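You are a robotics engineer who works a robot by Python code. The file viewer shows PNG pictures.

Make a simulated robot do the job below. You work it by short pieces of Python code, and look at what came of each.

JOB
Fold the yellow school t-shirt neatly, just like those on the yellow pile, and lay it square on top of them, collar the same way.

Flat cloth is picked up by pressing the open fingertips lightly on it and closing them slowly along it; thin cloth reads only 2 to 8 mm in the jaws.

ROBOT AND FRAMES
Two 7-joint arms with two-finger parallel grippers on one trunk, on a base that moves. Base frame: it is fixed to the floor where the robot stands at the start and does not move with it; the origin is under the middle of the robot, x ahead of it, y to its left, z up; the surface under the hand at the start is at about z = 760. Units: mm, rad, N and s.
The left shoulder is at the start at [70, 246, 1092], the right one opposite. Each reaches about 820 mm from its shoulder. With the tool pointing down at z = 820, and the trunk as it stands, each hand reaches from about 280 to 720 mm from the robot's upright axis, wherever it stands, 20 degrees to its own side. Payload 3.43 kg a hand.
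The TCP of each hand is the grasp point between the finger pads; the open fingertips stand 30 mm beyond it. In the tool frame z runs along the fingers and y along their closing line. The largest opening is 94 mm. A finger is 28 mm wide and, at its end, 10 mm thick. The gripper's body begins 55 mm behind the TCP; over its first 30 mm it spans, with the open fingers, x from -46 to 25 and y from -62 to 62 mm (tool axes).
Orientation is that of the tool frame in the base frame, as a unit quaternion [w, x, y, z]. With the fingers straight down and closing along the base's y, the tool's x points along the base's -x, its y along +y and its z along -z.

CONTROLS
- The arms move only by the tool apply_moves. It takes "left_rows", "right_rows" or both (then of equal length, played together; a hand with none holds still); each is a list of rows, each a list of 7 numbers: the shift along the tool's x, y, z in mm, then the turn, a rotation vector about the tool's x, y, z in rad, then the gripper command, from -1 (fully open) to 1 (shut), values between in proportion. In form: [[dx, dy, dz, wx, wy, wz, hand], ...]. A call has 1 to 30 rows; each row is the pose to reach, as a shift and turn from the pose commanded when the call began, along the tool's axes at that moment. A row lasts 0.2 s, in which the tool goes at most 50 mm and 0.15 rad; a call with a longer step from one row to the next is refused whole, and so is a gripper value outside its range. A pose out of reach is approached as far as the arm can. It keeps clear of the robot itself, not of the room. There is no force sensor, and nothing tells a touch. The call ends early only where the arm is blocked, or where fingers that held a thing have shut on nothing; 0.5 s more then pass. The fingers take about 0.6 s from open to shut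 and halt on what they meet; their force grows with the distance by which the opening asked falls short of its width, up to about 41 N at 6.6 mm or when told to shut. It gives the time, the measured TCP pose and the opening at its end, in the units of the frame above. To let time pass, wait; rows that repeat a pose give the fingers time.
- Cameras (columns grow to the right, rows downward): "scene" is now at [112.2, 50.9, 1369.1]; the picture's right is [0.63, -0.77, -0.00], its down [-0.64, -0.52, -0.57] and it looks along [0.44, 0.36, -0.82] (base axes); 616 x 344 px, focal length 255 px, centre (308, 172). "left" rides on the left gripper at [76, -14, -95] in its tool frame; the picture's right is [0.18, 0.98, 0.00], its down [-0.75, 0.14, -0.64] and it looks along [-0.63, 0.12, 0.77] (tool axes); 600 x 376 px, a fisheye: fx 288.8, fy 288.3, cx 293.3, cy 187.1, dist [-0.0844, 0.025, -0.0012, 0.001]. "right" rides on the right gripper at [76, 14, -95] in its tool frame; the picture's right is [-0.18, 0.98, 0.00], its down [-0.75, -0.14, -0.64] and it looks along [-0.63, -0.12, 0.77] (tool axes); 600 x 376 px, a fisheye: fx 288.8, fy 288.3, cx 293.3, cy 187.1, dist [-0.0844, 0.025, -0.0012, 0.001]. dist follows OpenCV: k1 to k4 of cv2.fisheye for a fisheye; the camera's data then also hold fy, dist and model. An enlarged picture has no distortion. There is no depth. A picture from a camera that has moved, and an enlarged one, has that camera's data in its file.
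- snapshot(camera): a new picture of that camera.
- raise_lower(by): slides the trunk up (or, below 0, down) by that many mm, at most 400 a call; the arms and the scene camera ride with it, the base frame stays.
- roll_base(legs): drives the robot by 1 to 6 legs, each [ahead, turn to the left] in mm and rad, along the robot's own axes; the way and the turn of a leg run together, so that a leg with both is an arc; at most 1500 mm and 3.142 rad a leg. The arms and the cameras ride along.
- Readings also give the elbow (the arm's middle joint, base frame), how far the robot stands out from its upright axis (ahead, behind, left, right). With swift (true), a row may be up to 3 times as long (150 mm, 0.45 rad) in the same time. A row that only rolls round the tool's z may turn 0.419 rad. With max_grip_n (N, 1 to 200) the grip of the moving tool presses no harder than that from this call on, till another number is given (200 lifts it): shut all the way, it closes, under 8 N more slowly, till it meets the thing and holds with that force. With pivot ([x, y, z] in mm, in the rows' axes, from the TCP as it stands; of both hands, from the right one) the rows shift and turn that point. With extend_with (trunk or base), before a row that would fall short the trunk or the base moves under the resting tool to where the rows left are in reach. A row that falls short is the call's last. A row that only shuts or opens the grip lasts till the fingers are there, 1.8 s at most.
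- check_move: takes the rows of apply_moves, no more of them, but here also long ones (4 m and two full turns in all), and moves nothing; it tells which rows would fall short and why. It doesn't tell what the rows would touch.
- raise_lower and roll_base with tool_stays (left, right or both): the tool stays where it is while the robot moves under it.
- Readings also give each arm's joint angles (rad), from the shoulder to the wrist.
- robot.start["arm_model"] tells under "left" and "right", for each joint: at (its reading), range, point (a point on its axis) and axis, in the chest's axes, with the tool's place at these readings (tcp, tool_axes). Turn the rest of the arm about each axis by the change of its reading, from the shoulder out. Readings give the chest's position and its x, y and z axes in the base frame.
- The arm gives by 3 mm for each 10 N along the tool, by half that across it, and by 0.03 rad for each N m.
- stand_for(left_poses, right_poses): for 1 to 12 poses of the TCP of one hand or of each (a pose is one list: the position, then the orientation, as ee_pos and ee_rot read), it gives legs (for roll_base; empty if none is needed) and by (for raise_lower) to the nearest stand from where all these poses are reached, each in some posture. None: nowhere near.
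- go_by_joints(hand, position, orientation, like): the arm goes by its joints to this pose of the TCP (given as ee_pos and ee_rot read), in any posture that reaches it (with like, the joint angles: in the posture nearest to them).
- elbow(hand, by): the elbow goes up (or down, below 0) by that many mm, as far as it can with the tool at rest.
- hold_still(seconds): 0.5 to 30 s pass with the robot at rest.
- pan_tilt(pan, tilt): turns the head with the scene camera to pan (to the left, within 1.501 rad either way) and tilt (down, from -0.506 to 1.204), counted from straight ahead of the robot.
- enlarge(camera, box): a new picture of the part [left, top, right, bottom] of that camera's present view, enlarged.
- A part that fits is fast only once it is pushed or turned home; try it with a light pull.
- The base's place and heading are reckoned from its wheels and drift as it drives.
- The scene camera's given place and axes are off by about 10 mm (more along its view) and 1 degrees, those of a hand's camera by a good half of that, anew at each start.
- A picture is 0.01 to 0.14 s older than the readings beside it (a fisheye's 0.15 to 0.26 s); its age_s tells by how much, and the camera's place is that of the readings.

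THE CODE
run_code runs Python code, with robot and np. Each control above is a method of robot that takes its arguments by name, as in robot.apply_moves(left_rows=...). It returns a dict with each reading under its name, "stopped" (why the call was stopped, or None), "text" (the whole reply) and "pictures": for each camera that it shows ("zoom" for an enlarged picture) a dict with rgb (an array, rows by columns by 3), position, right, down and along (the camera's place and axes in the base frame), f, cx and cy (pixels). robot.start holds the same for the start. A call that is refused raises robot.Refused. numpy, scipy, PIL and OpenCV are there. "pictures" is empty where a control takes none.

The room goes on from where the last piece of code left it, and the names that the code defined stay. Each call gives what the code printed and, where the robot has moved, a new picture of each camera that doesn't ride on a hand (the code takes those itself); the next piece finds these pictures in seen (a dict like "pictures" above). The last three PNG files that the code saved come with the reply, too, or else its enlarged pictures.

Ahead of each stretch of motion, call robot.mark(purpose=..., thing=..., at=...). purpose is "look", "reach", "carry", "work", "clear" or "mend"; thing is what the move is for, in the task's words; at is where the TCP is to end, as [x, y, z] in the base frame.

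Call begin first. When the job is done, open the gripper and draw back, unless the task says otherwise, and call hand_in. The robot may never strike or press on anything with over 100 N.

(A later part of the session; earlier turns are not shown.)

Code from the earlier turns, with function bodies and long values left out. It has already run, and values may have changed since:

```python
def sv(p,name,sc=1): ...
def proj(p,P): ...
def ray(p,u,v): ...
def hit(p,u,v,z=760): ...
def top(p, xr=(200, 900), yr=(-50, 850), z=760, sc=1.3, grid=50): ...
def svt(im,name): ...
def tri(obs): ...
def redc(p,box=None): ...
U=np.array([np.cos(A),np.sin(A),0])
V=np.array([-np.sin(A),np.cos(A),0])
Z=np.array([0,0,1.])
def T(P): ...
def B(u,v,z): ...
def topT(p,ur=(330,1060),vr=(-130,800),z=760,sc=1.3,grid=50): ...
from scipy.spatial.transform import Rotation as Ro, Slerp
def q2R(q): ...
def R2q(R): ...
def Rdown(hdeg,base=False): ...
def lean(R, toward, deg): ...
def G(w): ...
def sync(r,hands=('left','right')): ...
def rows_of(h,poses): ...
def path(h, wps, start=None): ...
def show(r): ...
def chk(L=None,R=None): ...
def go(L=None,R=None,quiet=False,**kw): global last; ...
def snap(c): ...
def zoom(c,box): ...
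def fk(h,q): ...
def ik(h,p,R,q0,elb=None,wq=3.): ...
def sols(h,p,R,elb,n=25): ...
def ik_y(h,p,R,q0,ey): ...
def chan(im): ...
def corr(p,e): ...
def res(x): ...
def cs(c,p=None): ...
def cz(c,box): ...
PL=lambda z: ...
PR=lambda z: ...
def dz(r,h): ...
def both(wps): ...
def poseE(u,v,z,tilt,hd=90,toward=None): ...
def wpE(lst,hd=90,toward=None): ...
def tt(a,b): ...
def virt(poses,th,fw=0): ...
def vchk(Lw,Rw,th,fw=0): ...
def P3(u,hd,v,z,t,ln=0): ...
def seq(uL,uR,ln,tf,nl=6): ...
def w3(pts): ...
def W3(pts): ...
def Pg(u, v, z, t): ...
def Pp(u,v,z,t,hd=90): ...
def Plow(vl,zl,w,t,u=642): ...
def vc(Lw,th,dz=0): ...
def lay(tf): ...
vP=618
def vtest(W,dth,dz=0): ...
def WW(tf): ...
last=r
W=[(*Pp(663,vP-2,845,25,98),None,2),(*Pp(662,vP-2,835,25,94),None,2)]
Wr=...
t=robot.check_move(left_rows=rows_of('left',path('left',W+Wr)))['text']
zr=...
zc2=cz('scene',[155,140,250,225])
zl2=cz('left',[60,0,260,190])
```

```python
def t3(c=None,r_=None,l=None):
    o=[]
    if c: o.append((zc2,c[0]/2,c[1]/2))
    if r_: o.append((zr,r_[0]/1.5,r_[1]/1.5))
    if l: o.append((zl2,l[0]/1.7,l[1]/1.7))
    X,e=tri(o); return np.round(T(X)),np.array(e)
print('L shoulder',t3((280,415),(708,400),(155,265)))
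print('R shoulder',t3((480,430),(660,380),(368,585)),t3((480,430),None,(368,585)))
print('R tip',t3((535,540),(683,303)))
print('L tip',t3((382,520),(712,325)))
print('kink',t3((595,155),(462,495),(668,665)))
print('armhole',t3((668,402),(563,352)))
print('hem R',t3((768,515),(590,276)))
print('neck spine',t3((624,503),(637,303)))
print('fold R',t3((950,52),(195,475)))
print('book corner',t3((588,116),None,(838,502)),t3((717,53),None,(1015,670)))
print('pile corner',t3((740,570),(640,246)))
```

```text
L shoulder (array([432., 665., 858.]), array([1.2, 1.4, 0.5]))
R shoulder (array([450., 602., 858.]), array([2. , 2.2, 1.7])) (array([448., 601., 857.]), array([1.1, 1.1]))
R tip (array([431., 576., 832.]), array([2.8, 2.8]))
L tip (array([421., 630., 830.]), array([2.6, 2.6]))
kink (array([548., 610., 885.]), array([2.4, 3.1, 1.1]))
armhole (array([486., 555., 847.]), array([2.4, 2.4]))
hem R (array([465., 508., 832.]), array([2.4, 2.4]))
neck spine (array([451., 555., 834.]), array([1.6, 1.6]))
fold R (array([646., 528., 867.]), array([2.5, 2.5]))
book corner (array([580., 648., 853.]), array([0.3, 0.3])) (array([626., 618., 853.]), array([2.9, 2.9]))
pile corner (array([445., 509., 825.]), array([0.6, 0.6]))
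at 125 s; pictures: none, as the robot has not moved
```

```python
def Rflat(pitch,yaw,roll):
    # fingers along +u, pitched down, yawed to +v; roll>0 raises the +v side; camera on the -v side
    R0=np.stack([-V,np.cross(U,-V),U],1)
    return (Ro.from_rotvec(Z*np.radians(yaw))*Ro.from_rotvec(V*np.radians(pitch))*Ro.from_rotvec(U*np.radians(roll))).as_matrix()@R0
def PF(u,v,z,pitch,yaw,roll,back=0):
    R_=Rflat(pitch,yaw,roll); return B(u,v,z)-(30+back)*R_[:,2],R_
def toChest(p,R_):
    x,y,hd=last['robot x, y, heading']; Rz=Ro.from_rotvec([0,0,-hd]).as_matrix()
    return Rz@(p-np.array(last['chest position'])),Rz@R_
def fromChest(p):
    x,y,hd=last['robot x, y, heading']; return Ro.from_rotvec([0,0,hd]).as_matrix()@p+np.array(last['chest position'])
W=[(*Pp(580,590,935,0,150),G(40),8),(B(470,600,955),lean(Rdown(225),-U,20),None,10),(*PF(458,655,850,28,20,30,70),None,8)]
W2=[(*PF(458,655,850,28,20,30),None,2),(*PF(470,702,842,22,20,5),None,2)]
chk(path('left',W+W2))
q=np.array(last['left_joint angles'])
for p,R_,g in path('left',W+W2)[1::2]:
    q,e,pts=ik('left',*toChest(p,R_),q); print(q,round(e,1),np.round(T(fromChest(pts[3]))),np.round(T(fromChest(pts[5]))))
```

```text
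left hand would fall short: row 19, 20, 21, 22, 23, 24, 25, 26, 27, 28, 29, 30 (row 19: joint 2 at its end (1 is at the shoulder); short by 4.0 mm and 0.035 rad; another posture of the arm reaches the last pose; with extend_with the robot looks for a place from which the rows are in reach)
[ 1.76  1.6   1.33  1.55 -0.93 -1.93 -0.46] 0.0 [ 322.  650. 1164.] [ 655.  605. 1147.]
[ 1.75  1.69  1.36  1.66 -0.95 -1.92 -0.17] 0.0 [ 299.  657. 1160.] [ 630.  601. 1150.]
[ 1.74  1.77  1.39  1.78 -0.97 -1.92  0.12] 0.0 [ 275.  662. 1157.] [ 605.  596. 1152.]
[ 1.72  1.85  1.42  1.88 -0.99 -1.91  0.41] 0.0 [ 253.  665. 1156.] [ 580.  590. 1155.]
[ 1.71  1.98  1.43  1.98 -1.04 -1.82  0.6 ] 0.0 [ 217.  667. 1151.] [ 546.  599. 1152.]
[ 1.71  2.11  1.43  2.09 -1.09 -1.73  0.79] 0.0 [ 179.  663. 1146.] [ 510.  605. 1149.]
[ 1.71  2.24  1.42  2.19 -1.17 -1.64  0.98] 0.0 [ 142.  654. 1141.] [ 474.  607. 1144.]
[ 1.71  2.38  1.41  2.28 -1.25 -1.55  1.17] 0.0 [ 105.  640. 1137.] [ 439.  605. 1139.]
[ 1.71  2.51  1.39  2.38 -1.34 -1.48  1.37] 0.0 [  70.  621. 1132.] [ 405.  600. 1134.]
[ 0.81  2.56  1.57  2.45 -1.72 -0.38  1.46] 15.2 [ 117.  599. 1322.] [ 364.  596. 1096.]
[ 0.82  2.56  1.38  2.49 -2.85 -0.3   2.52] 24.7 [ 111.  600. 1317.] [ 327.  587. 1060.]
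[ 1.02  2.56  1.21  2.5  -2.85 -0.49  2.6 ] 39.6 [  83.  607. 1277.] [ 319.  576. 1040.]
[ 1.13  2.56  1.11  2.5  -2.85 -0.67  2.76] 54.3 [  70.  609. 1252.] [ 316.  568. 1027.]
[ 1.42  2.56  0.98  2.32 -2.85 -0.46  2.45] 29.6 [  54.  612. 1186.] [330. 607. 995.]
[ 1.55  2.56  0.92  2.04 -2.85 -0.04  2.57] 31.8 [  52.  612. 1154.] [318. 680. 961.]
at 125 s; pictures: scene
```

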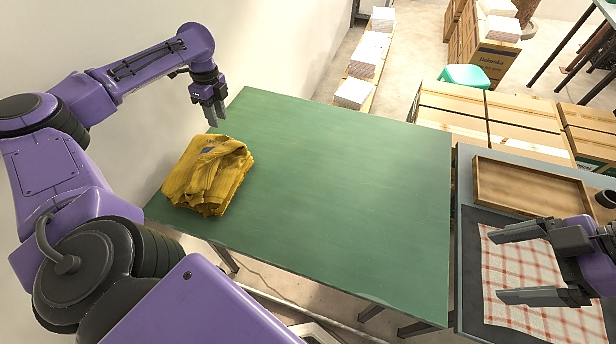

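```python
W=[(*Pg(470,608,905,0),G(44),12)]
W2=[(*Pg(468,608,846,0),None,2),(*Pg(466,590,880,20),None,2),(*Pg(464,560,882,42),None,2),(*Pg(463,536,843,60),None,2),(*Pg(463,490,870,55),None,2)]
t=robot.check_move(left_rows=rows_of('left',path('left',W+W2)))['text']; print(t)
if 'every row' in t:
    robot.mark(purpose='mend',thing='folded yellow t-shirt, right shoulder',at=[*Pg(468,608,846,0)[0]])
    r=go(path('left',W))
    al=cs('left'); sv(al,'a.png',2); zl3=cz('left',[190,20,400,220]); sv(zl3,'b.png',1.6)
```

```text
every row is in reach
left uvz [470.5 607.3 935.6] err [ 0.5 -0.7  0.6] w 43.2 elbow [ 138.  655. 1156.] q [ 1.62  2.25  1.42  2.19 -1.1  -1.79  0.79]
right uvz [ 447.6  -95.8 1029.7] err [ 0.3 -0.7 -0.3] w 94.0 elbow [ 175. -373. 1202.] q [1.83 1.08 1.33 1.99 1.82 1.5  1.68]
t 127.6 stopped None base [57.5, 173.0, -0.086] chest z 1167.3 out [510.0, 270.0, 600.0, 560.0]
at 128 s; pictures: scene, a.png, b.png
```

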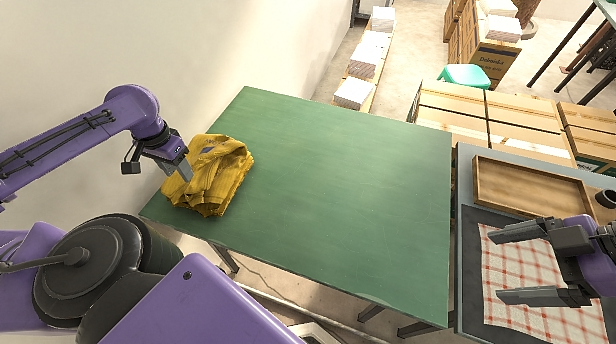

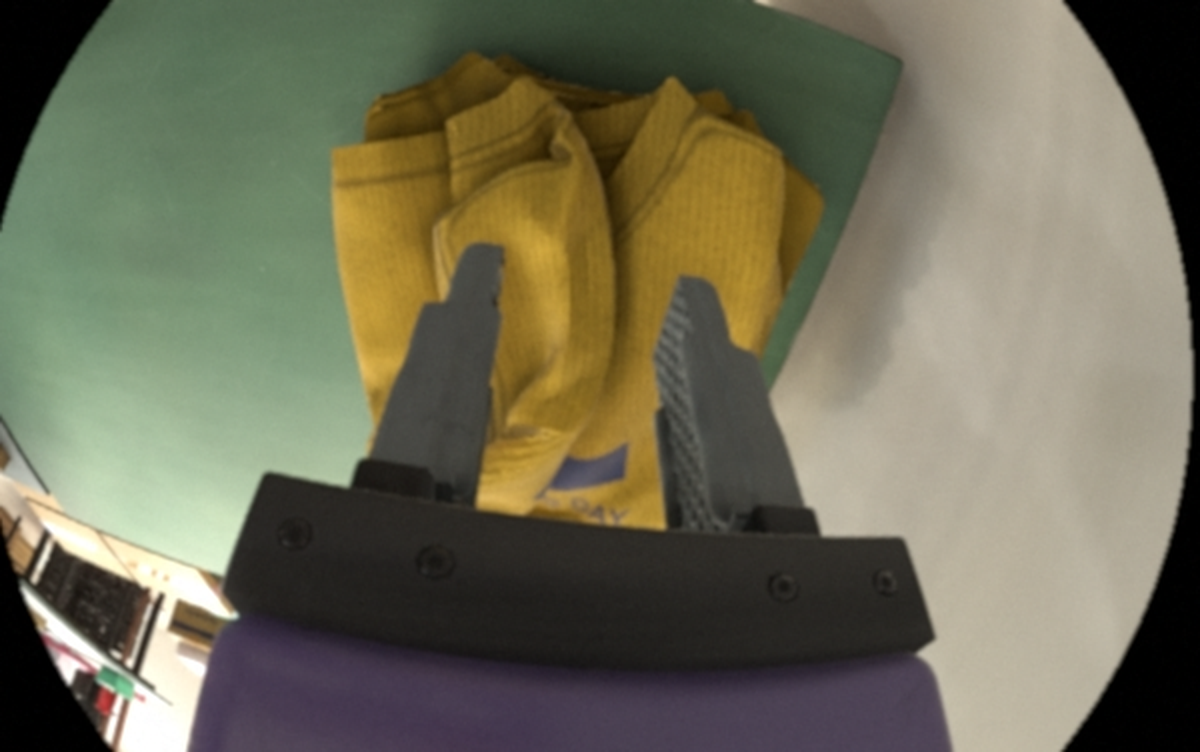

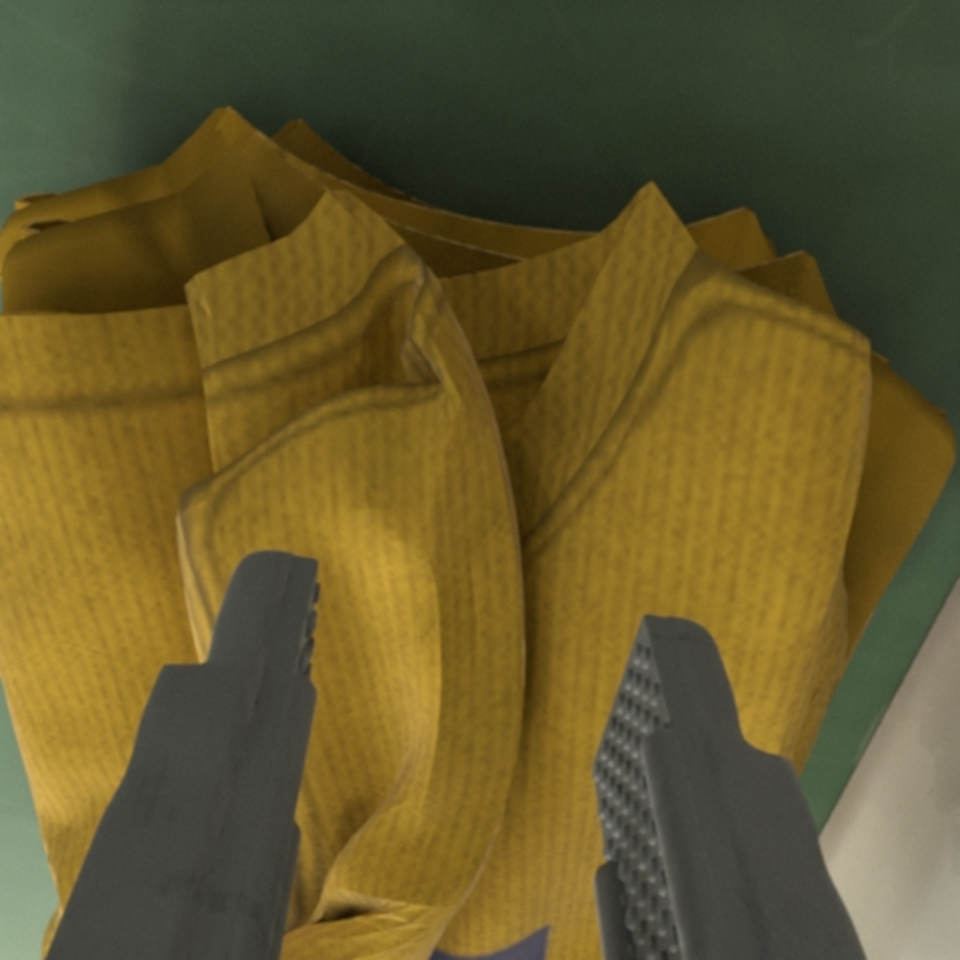

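```python
def t4(n,c=None,l=None,r_=None):
    o=[(zl3,n[0]/1.6,n[1]/1.6)]
    if c: o.append((zc2,c[0]/2,c[1]/2))
    if l: o.append((zl2,l[0]/1.7,l[1]/1.7))
    if r_: o.append((zr,r_[0]/1.5,r_[1]/1.5))
    X,e=tri(o); return np.round(T(X)),np.array(e)
print('L shoulder',t4((868,340),(280,415),(155,265)))
print('R shoulder',t4((440,385),(482,432),(368,585)))
print('R tip',t4((335,190),(535,540)),'L tip',t4((652,182),(382,520)))
print('armhole',t4((180,505),(668,402)),'spine',t4((187,285),(624,503)))
print('kink',t4((335,885),None,(668,665)),'crease',t4((438,620),None,(490,615)))
X,e=tri([(al,331/2,152/2),(zc2,768/2,515/2)]);print('hem R',np.round(T(X)),e)
X,e=tri([(al,365/2,132/2),(zc2,740/2,570/2)]);print('pile R',np.round(T(X)),e)
svt(topT(al,ur=(390,730),vr=(470,780),z=835,sc=2.5,grid=25),'a.png')
```

```text
L shoulder (array([431., 665., 858.]), array([1. , 0.3, 0.9]))
R shoulder (array([449., 600., 857.]), array([1.6, 1.1, 2.1]))
R tip (array([430., 577., 829.]), array([0.5, 0.5])) L tip (array([419., 631., 828.]), array([0.3, 0.3]))
armhole (array([484., 555., 846.]), array([0.5, 0.5])) spine (array([449., 554., 835.]), array([0.3, 0.3]))
kink (array([544., 600., 880.]), array([7.2, 7.2])) crease (array([489., 606., 867.]), array([0.1, 0.1]))
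hem R [463. 507. 834.] [np.float64(1.1), np.float64(1.1)]
pile R [454. 516. 815.] [np.float64(6.5), np.float64(6.5)]
at 128 s; pictures: a.png
```

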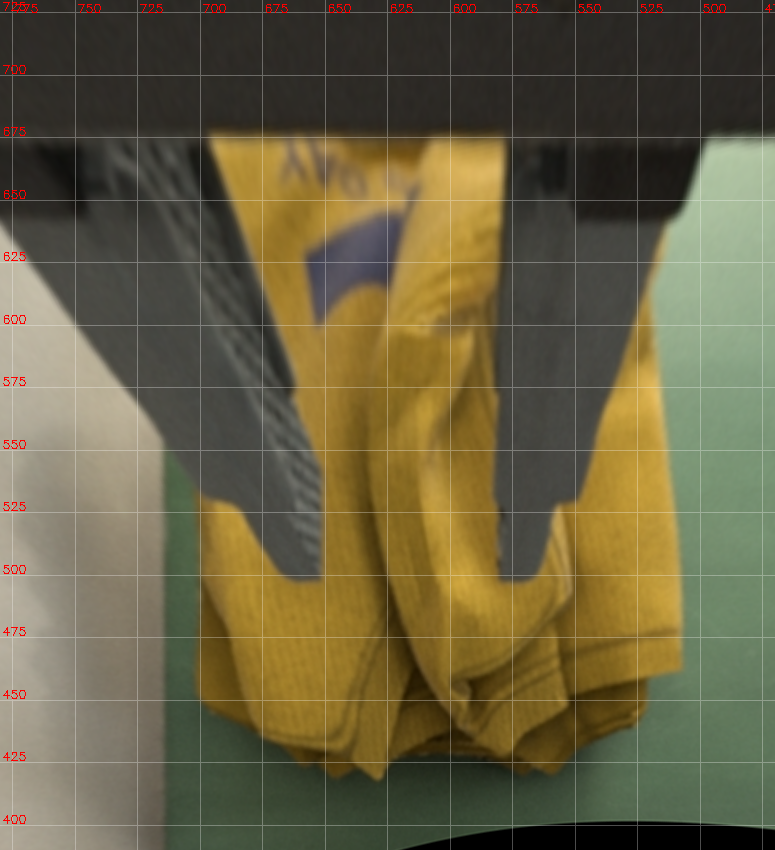

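```python
r=go(path('left',[(*Pg(470,607,845,0),None,3),(None,None,1,3)]),max_grip_n=10)
sv(cs('left'),'a.png',2)
if r['left_grip_width']>2:
    robot.mark(purpose='mend',thing='folded yellow t-shirt, right shoulder',at=[*Pg(464,536,845,58)[0]])
    r=go(path('left',[(*Pg(469,600,868,10),None,2),(*Pg(467,580,885,26),None,2),(*Pg(465,555,880,42),None,2),(*Pg(464,538,852,56),None,3)]))
    al=cs('left'); sv(al,'b.png',2); zc=cz('scene',[120,100,290,245]); sv(zc,'c.png',2)
```

```text
left uvz [469.8 606.2 875.3] err [-0.2 -0.8  0.3] w 4.8 elbow [ 147.  656. 1147.] q [ 1.64  2.21  1.22  2.15 -1.3  -1.6   0.72]
right uvz [ 447.1  -96.  1029.9] err [-0.2 -0.9 -0.1] w 94.0 elbow [ 175. -373. 1202.] q [1.83 1.08 1.33 1.99 1.82 1.5  1.68]
t 131.3 stopped None base [57.5, 173.0, -0.086] chest z 1167.3 out [510.0, 270.0, 590.0, 560.0]
left uvz [464.3 512.3 869.2] err [ 0.3 -0.8  0.4] w 5.6 elbow [ 359.  631. 1135.] q [ 1.22  1.43  1.23  2.31 -1.06 -2.88  2.6 ]
right uvz [ 447.   -96.  1029.9] err [-0.3 -0.9 -0.1] w 94.0 elbow [ 175. -373. 1202.] q [1.83 1.08 1.33 1.99 1.82 1.5  1.68]
t 133.8 stopped None base [57.5, 173.0, -0.086] chest z 1167.3 out [510.0, 270.0, 600.0, 560.0]
at 134 s; pictures: scene, a.png, b.png, c.png
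```

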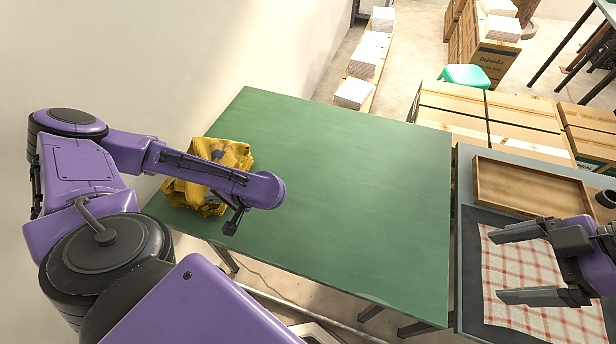

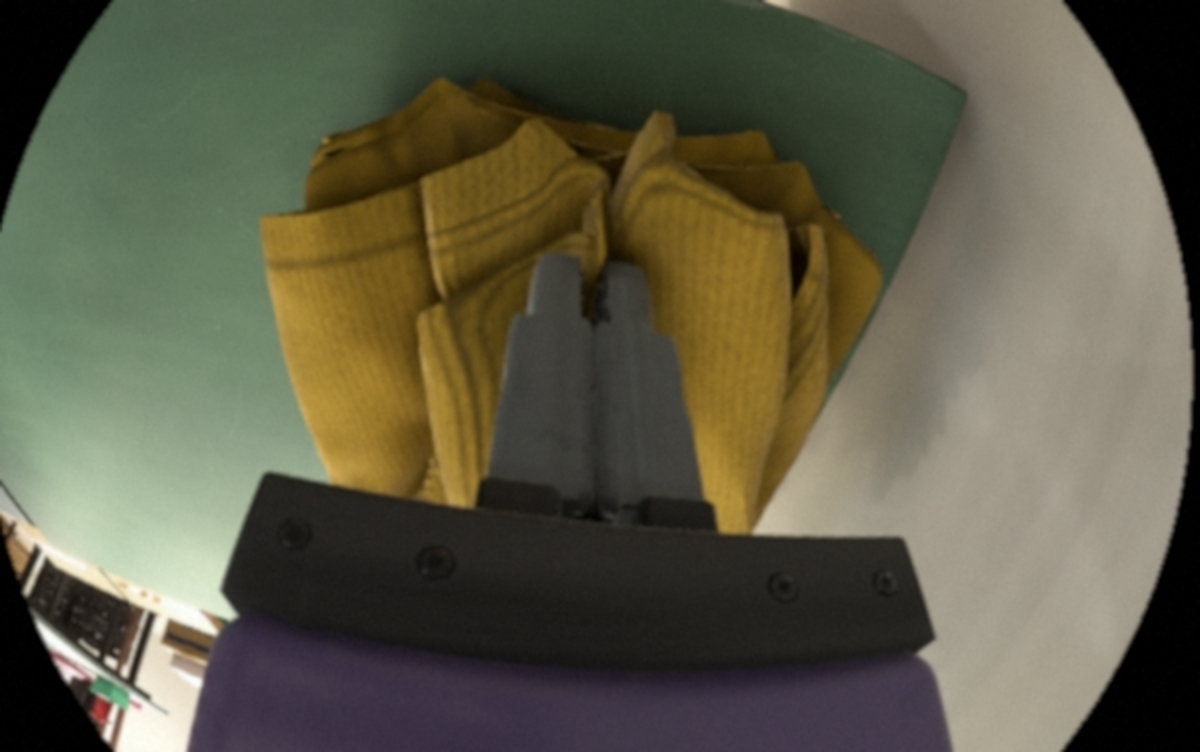

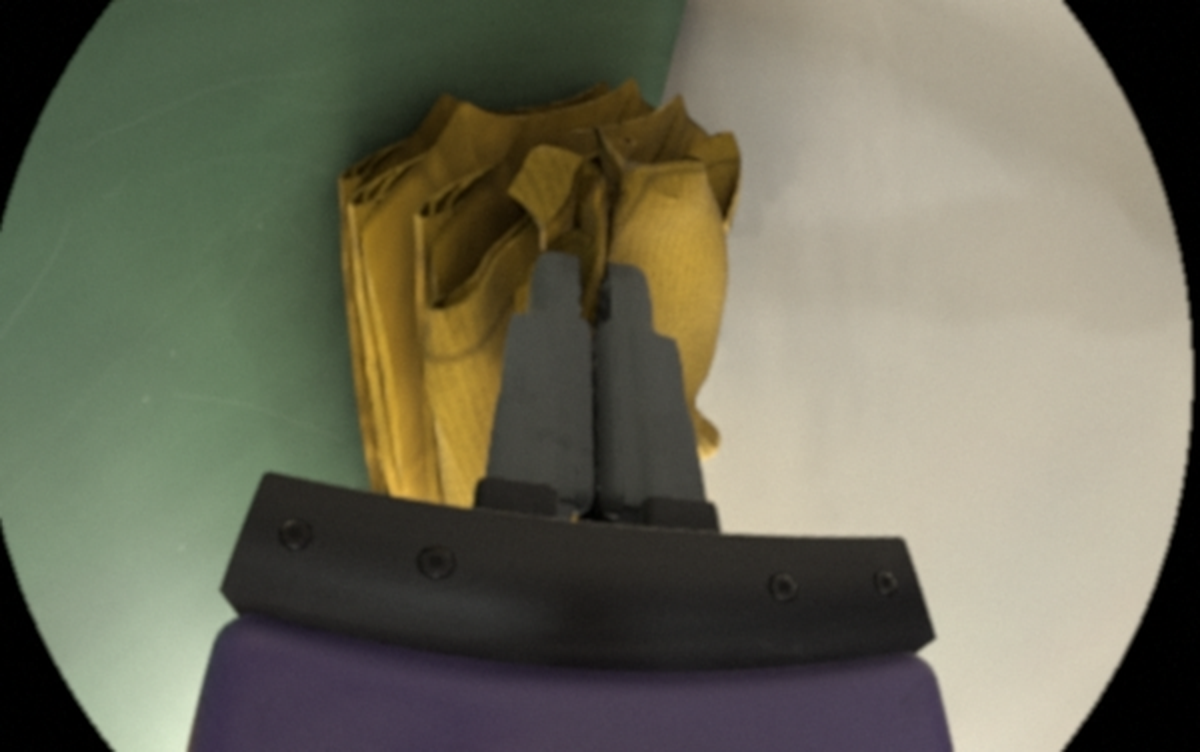

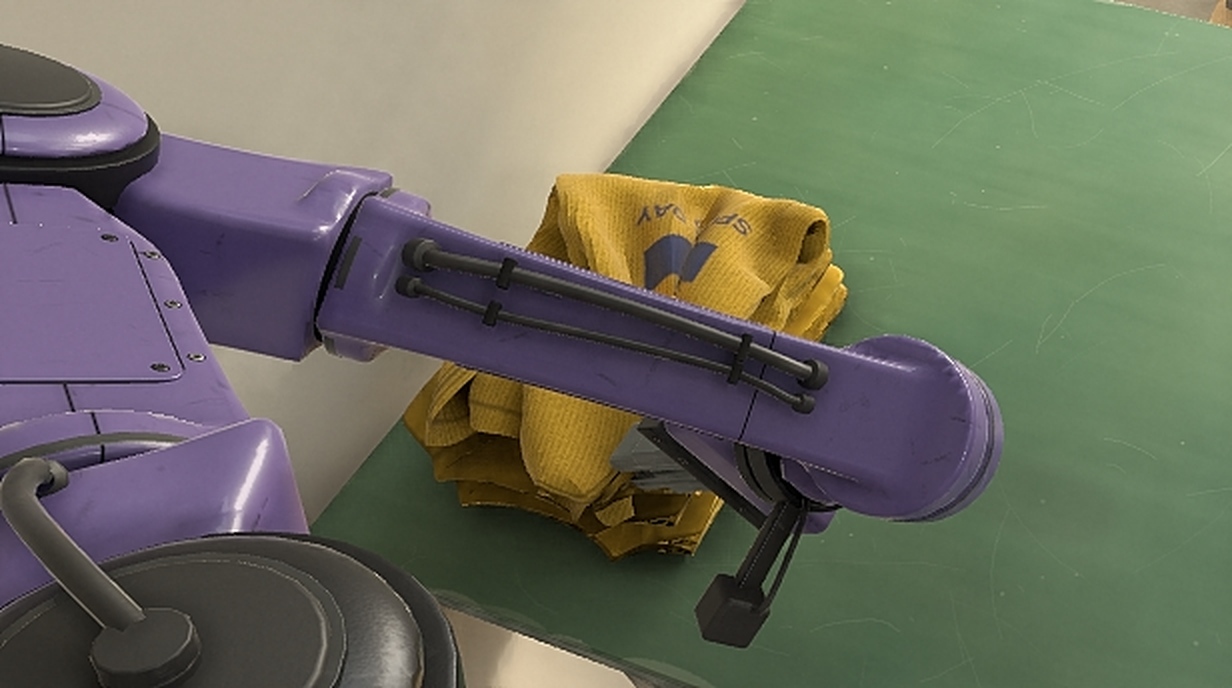

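```python
zl4=cz('left',[190,20,400,230]); sv(zl4,'a.png',1.6)
zr4=cz('right',[220,140,350,270]); sv(zr4,'b.png',1.5)
zc4=cz('scene',[155,160,250,230]); sv(zc4,'c.png',2)
```

```text
at 134 s; pictures: a.png, b.png, c.png
```

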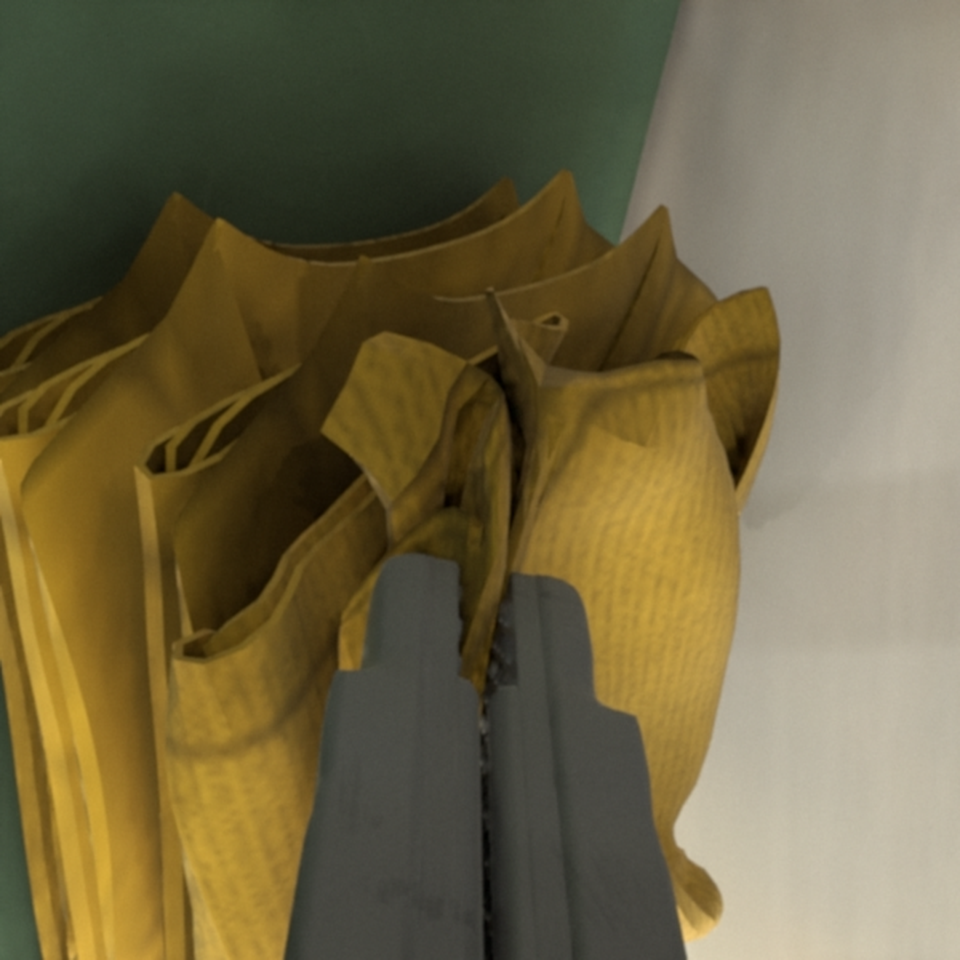

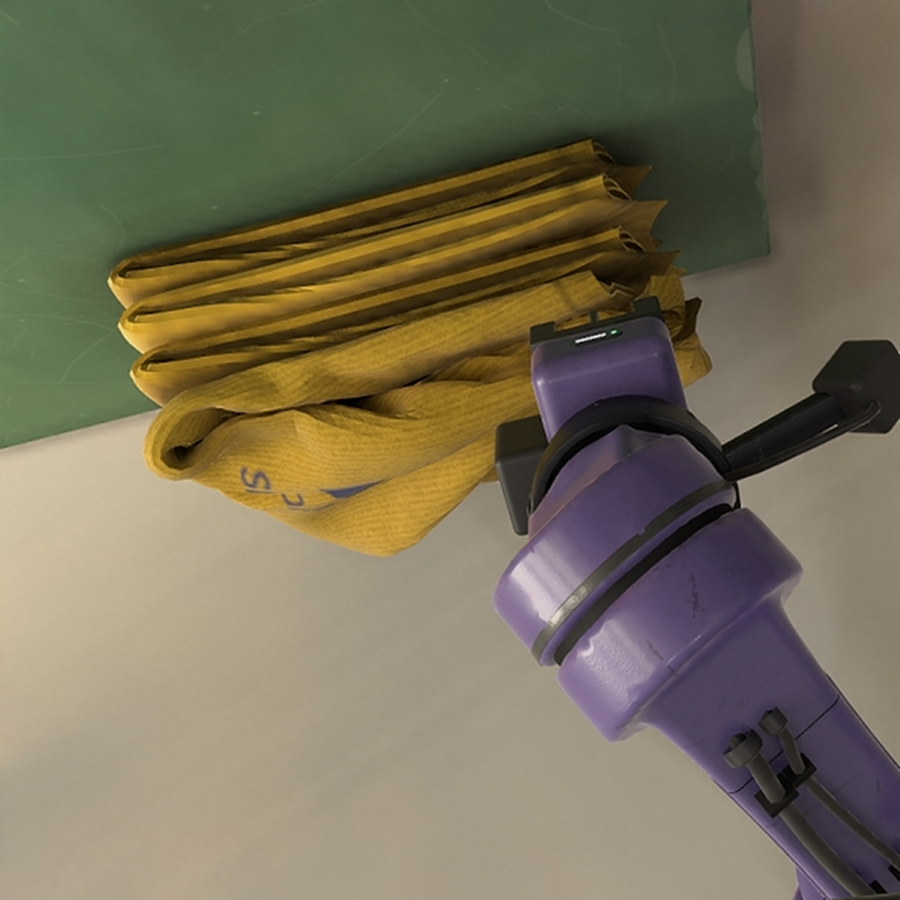

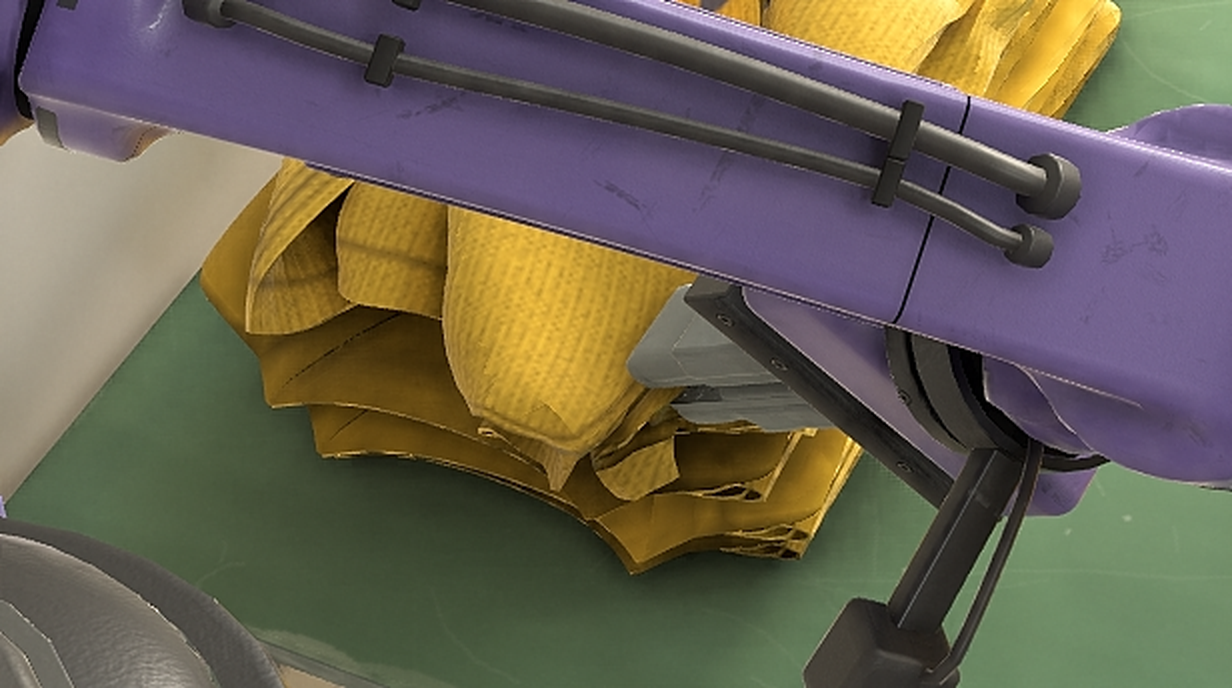

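```python
W=[(*Pg(464,530,846,56),None,2),(*Pg(464,529,849,56),G(16),1),(*Pg(464,522,855,55),G(30),2),(*Pg(464,490,878,50),None,2),(*Pg(464,465,930,35),None,3)]
t=robot.check_move(left_rows=rows_of('left',path('left',W)))['text']; print(t)
if 'every row' in t:
    r=go(path('left',W))
    al=cs('left'); sv(al,'a.png',2); zr=cz('right',[220,140,350,270]); sv(zr,'b.png',1.5); zc=cz('scene',[140,120,270,235]); sv(zc,'c.png',2)
```

```text
every row is in reach
left uvz [466.4 446.2 954.8] err [ 2.4 -1.6  0.2] w 30.4 elbow [ 339.  643. 1165.] q [ 1.91  1.54  1.    2.51 -0.81 -2.68  2.37]
right uvz [ 447.2  -95.9 1029.8] err [-0.1 -0.8 -0.2] w 94.0 elbow [ 175. -373. 1203.] q [1.83 1.08 1.33 1.99 1.82 1.5  1.68]
t 136.5 stopped None base [57.5, 173.0, -0.086] chest z 1168.2 out [510.0, 270.0, 600.0, 560.0]
at 137 s; pictures: scene, a.png, b.png, c.png
```

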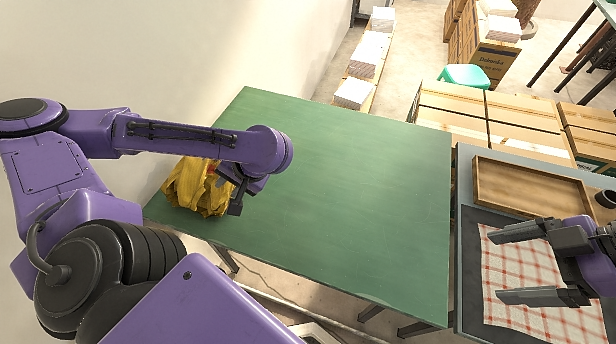

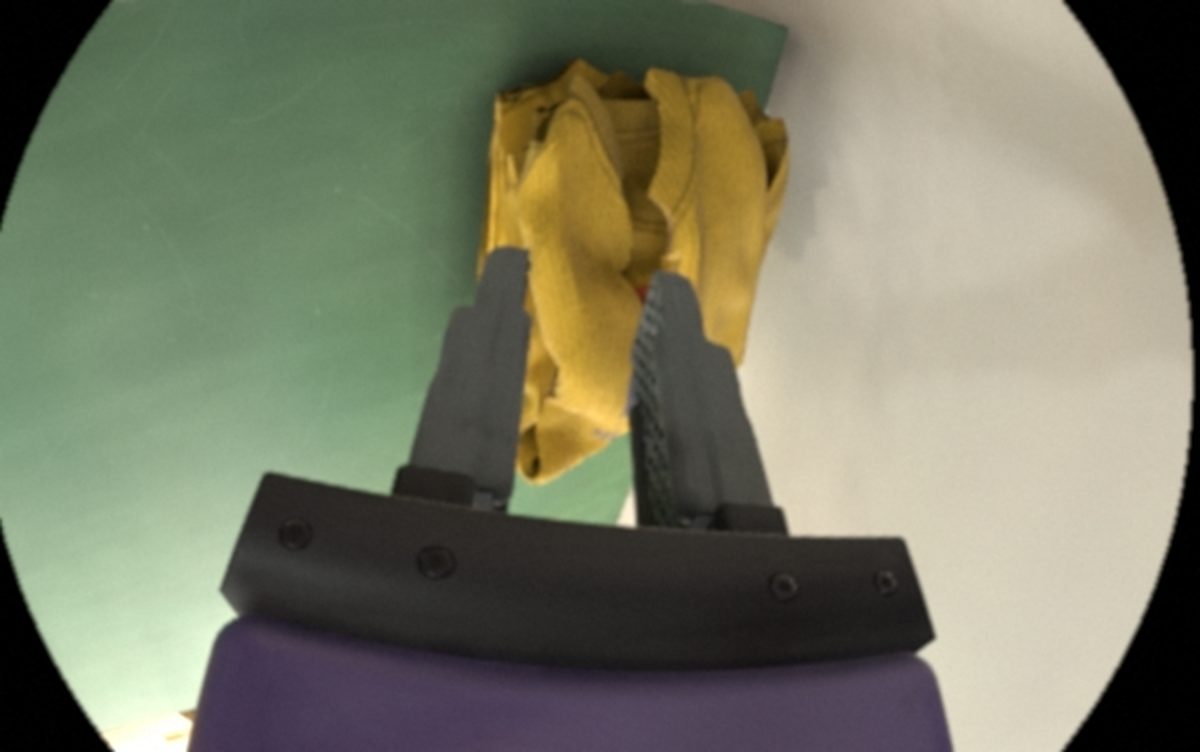

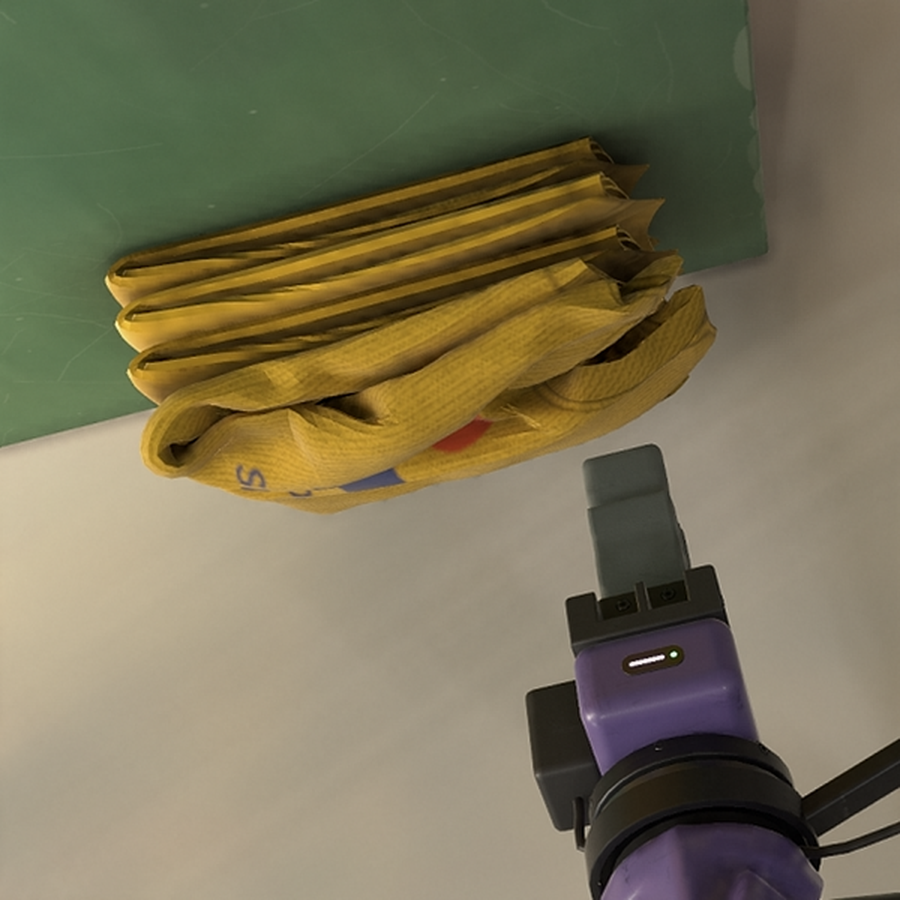

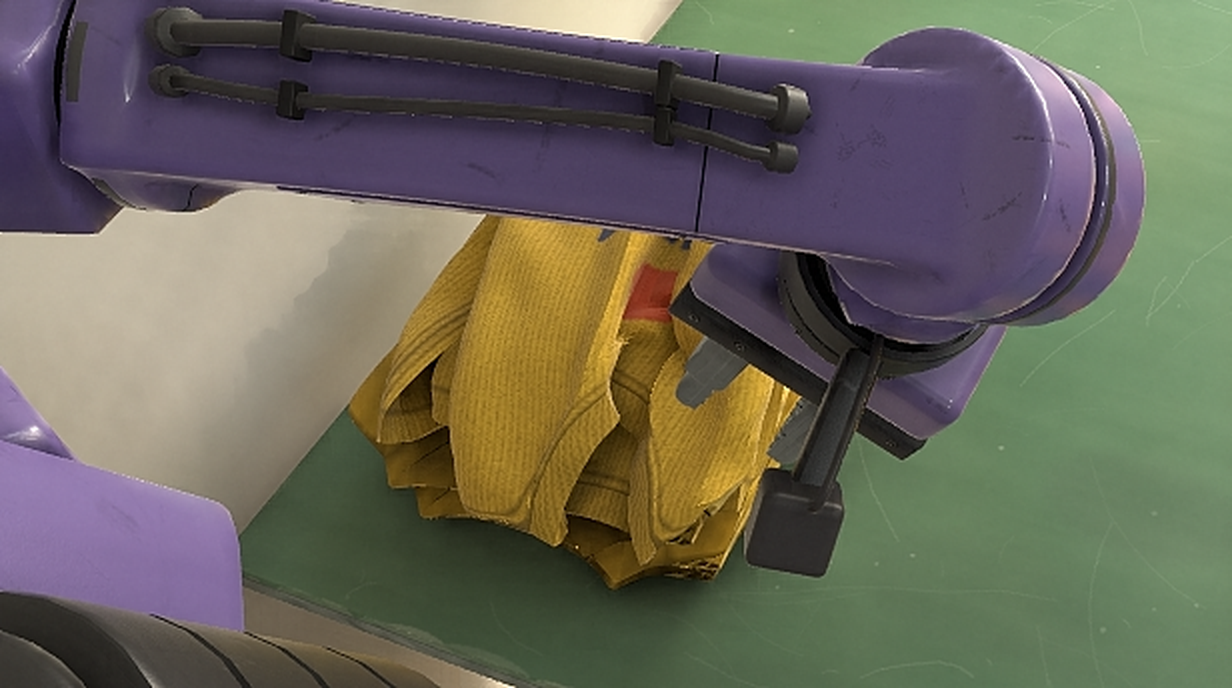

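```python
zl5=cz('left',[220,10,420,250]); sv(zl5,'a.png',1.6)
X,e=tri([(al,712/2,80/2),(zc,465/2,510/2)]);print('L shoulder',np.round(T(X)),e)
X,e=tri([(al,650/2,70/2),(zc,562/2,543/2)]);print('L tip',np.round(T(X)),e)
X,e=tri([(al,575/2,75/2),(zc,645/2,565/2)]);print('R tip',np.round(T(X)),e)
X,e=tri([(al,783/2,120/2),(zc,380/2,440/2)]);print('hem L',np.round(T(X)),e)
Wt=[(*PF(450,615,838,28,18,0,80),G(40),6),(*PF(450,615,838,28,18,0),None,2),(*PF(452,660,860,28,18,0),None,2),(*PF(462,700,842,28,20,0),None,2),(*PF(462,700,842,28,20,0,60),None,2)]
for d in (35,45,55): vtest(Wt,d)
for d in (35,45,55):
    q=np.array(last['left_joint angles']); out=[]
    w=[(*virt([(p,R_,0)],d)[0][:2],g,n) for p,R_,g,n in Wt]
    for p,R_,g in path('left',w):
        q,e,pts=ik('left',*toChest(p,R_),q)
    print(d,q,round(e,1),np.round(pts[3]))
```

```text
L shoulder [426. 622. 817.] [np.float64(0.2), np.float64(0.2)]
L tip [422. 560. 832.] [np.float64(0.6), np.float64(0.6)]
R tip [429. 525. 823.] [np.float64(1.4), np.float64(1.4)]
hem L [437. 664. 841.] [np.float64(1.5), np.float64(1.5)]
35 0 left hand would fall short: row 1, 2, 3, 4, 5, 6 (row 1: joint 4 at its end (1 is at the shoulder); short by 22.0 mm and 0.349 rad; another posture of the arm reaches the last pose; with extend_with t
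45 0 left hand would fall short: row 2, 3, 4, 5, 11, 12 (row 2: joint 4 at its end (1 is at the shoulder); short by 5.0 mm and 0.052 rad; another posture of the arm reaches the last pose; with extend_with 
55 0 every row is in reach
35 [ 2.43  2.42  0.34  2.27 -2.65 -0.65  2.22] 0.0 [ -48.  444. -178.]
45 [ 2.81  2.51  0.04  2.16 -2.53 -0.8   2.02] 0.0 [  23.  417. -231.]
55 [ 0.19  0.93  2.56  2.03 -2.69 -0.72  2.44] 0.0 [ 129.  468. -179.]
at 137 s; pictures: scene, a.png
```

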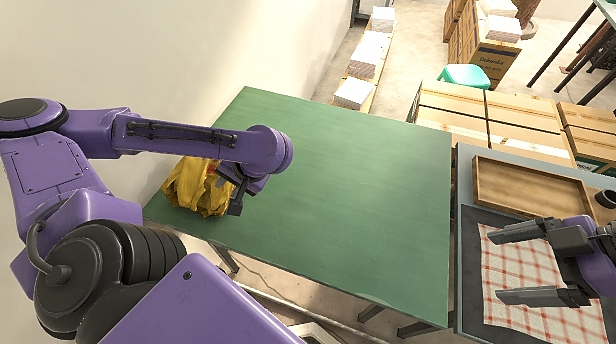

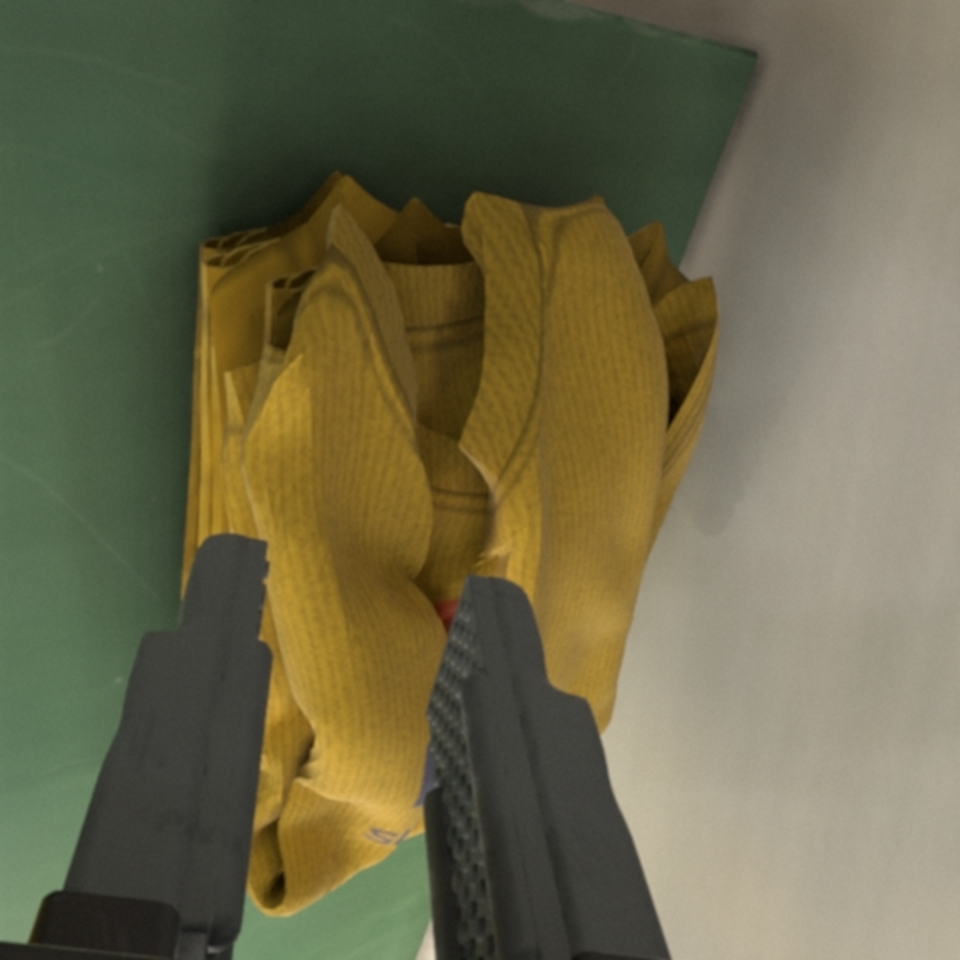

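```python
robot.mark(purpose='mend',thing='folded yellow t-shirt, left side',at=[*Pg(445,640,900,10)[0]])
W=[(*Pg(450,560,925,20),None,3),(*Pg(440,640,900,10),None,3)]
t=robot.check_move(left_rows=rows_of('left',path('left',W)))['text']; print(t)
if 'every row' in t:
    r=go(path('left',W))
    al6=cs('left'); sv(al6,'a.png',2); zl6=cz('left',[200,40,420,260]); sv(zl6,'b.png',1.7); zc6=cz('scene',[140,120,270,235]); sv(zc6,'c.png',2)
```

```text
left hand would fall short: row 1, 2, 3, 4, 5 (row 1: joint 4 at its end (1 is at the shoulder); short by 35.0 mm and 0.087 rad; another posture of the arm reaches the last pose; with extend_with the robot looks for a place from which the rows are in reach)
at 137 s; pictures: scene
```

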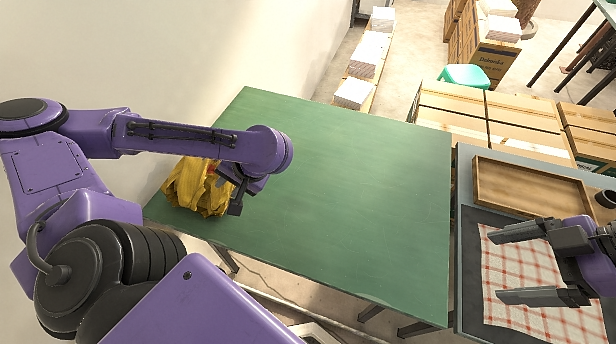

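```python
r=robot.roll_base(legs=[[0,float(np.radians(35))]],tool_stays='left'); last=r; sync(r); show(r)
W=[(*Pg(450,560,925,20),None,3),(*Pg(440,640,900,10),None,3)]
t=robot.check_move(left_rows=rows_of('left',path('left',W)))['text']; print(t)
if 'every row' in t:
    r=go(path('left',W))
    al6=cs('left'); sv(al6,'a.png',2); zl6=cz('left',[200,40,420,260]); sv(zl6,'b.png',1.7)
    s_=cs('scene'); cc=proj(s_,B(540,615,830)); print(cc); zc6=cz('scene',[cc[0]-70,cc[1]-60,cc[0]+70,cc[1]+60]); sv(zc6,'c.png',2)
```

```text
left uvz [466.3 446.3 954.6] err [0. 0. 0.] w 30.4 elbow [ 339.  643. 1165.] q [ 1.91  1.53  1.    2.51 -0.81 -2.69  2.38]
right uvz [ 447.2  -96.  1029.8] err [0. 0. 0.] w 94.0 elbow [ 175. -373. 1203.] q [1.83 1.08 1.33 1.99 1.82 1.5  1.68]
t 137.0 stopped None base [57.5, 173.0, -0.086] chest z 1168.2 out [510.0, 270.0, 600.0, 560.0]
left hand would fall short: row 1, 2, 3, 4, 5 (row 1: joint 4 at its end (1 is at the shoulder); short by 31.0 mm and 0.07 rad; another posture of the arm reaches the last pose; with extend_with the robot looks for a place from which the rows are in reach)
at 137 s; pictures: scene
```

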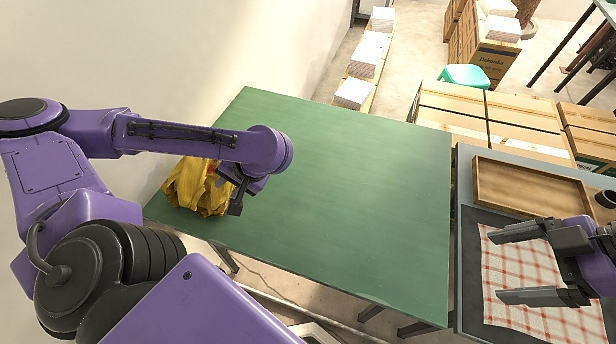

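```python
print(last['text'])
```

```text
time: 137.0
left_ee_pos: [372.6, 527.1, 954.6]
left_ee_rot: [-0.03, -0.093, 0.949, 0.301]
left_grip_width: 30.4
left_joint angles: [1.911, 1.534, 0.995, 2.51, -0.808, -2.686, 2.375]
left_elbow: [210.0, 696.0, 1165.0]
right_ee_pos: [457.3, -8.9, 1029.8]
right_ee_rot: [-0.149, 0.726, -0.618, -0.263]
right_grip_width: 94.0
right_joint angles: [1.829, 1.075, 1.328, 1.988, 1.815, 1.497, 1.676]
right_elbow: [243.0, -333.0, 1203.0]
trunk travel left (down, up): [-748.0, 92.0]
robot x, y, heading: [57.5, 173.0, -0.086]
stands out: [510.0, 270.0, 600.0, 560.0]
chest position: [56.2, 172.2, 1168.2]
chest axes: [[0.9963, -0.0858, -0.0002], [0.0858, 0.9963, -0.0001], [0.0002, 0.0, 1.0]]
head pan, tilt: [0.62, 0.949]
cut short: leg 1
at 137 s; pictures: none, as the robot has not moved
```

```python
pl=virt([(*Pg(440,640,925,10),0)],35)[0]
L=path('left',[(pl[0],pl[1],None,7)])
t=robot.check_move(left_rows=rows_of('left',L))['text']; print(t,T(pl[0]))
if 'every row' in t:
    r=go(L)
    x,y,_=r['robot x, y, heading']; print('elbow radius',np.hypot(r['left_elbow'][0]-x,r['left_elbow'][1]-y))
    if np.hypot(r['left_elbow'][0]-x,r['left_elbow'][1]-y)<535:
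        r=robot.roll_base(legs=[[0,float(np.radians(35))]]); last=r; sync(r); show(r)
        al6=cs('left'); sv(al6,'a.png',2); zl6=cz('left',[200,40,420,260]); sv(zl6,'b.png',1.7)
        s_=cs('scene'); cc=proj(s_,B(540,615,830)); print(cc); zc6=cz('scene',[cc[0]-70,cc[1]-55,cc[0]+70,cc[1]+55]); sv(zc6,'c.png',2)
```

```text
every row is in reach [649.59 347.65 954.54]
left uvz [649.7 347.5 955. ] err [ 0.2 -0.1  0.5] w 30.4 elbow [ 427.  582. 1186.] q [ 1.75  1.17  1.29  1.9  -1.13 -1.82  0.98]
right uvz [ 446.9  -95.9 1029.9] err [-0.3  0.1  0.1] w 94.0 elbow [ 175. -373. 1203.] q [1.83 1.08 1.33 1.99 1.82 1.5  1.68]
t 139.1 stopped None base [57.5, 173.0, -0.086] chest z 1168.4 out [530.0, 270.0, 570.0, 560.0]
elbow radius 541.4335139239166
at 139 s; pictures: scene
```

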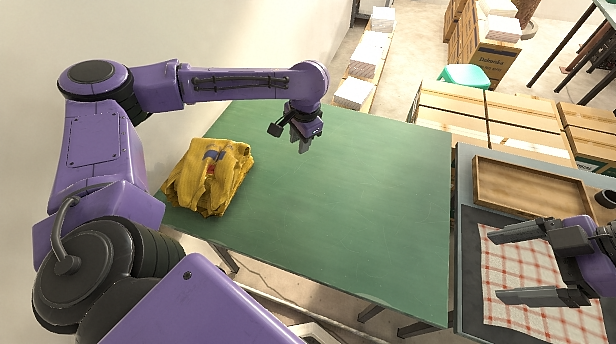

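```python
zc7=cz('scene',[150,125,265,230]); sv(zc7,'a.png',2)
zw=cz('scene',[150,220,290,300]); sv(zw,'b.png',2)
zf=cz('scene',[230,0,400,110]); sv(zf,'c.png',2)
```

```text
at 139 s; pictures: a.png, b.png, c.png
```

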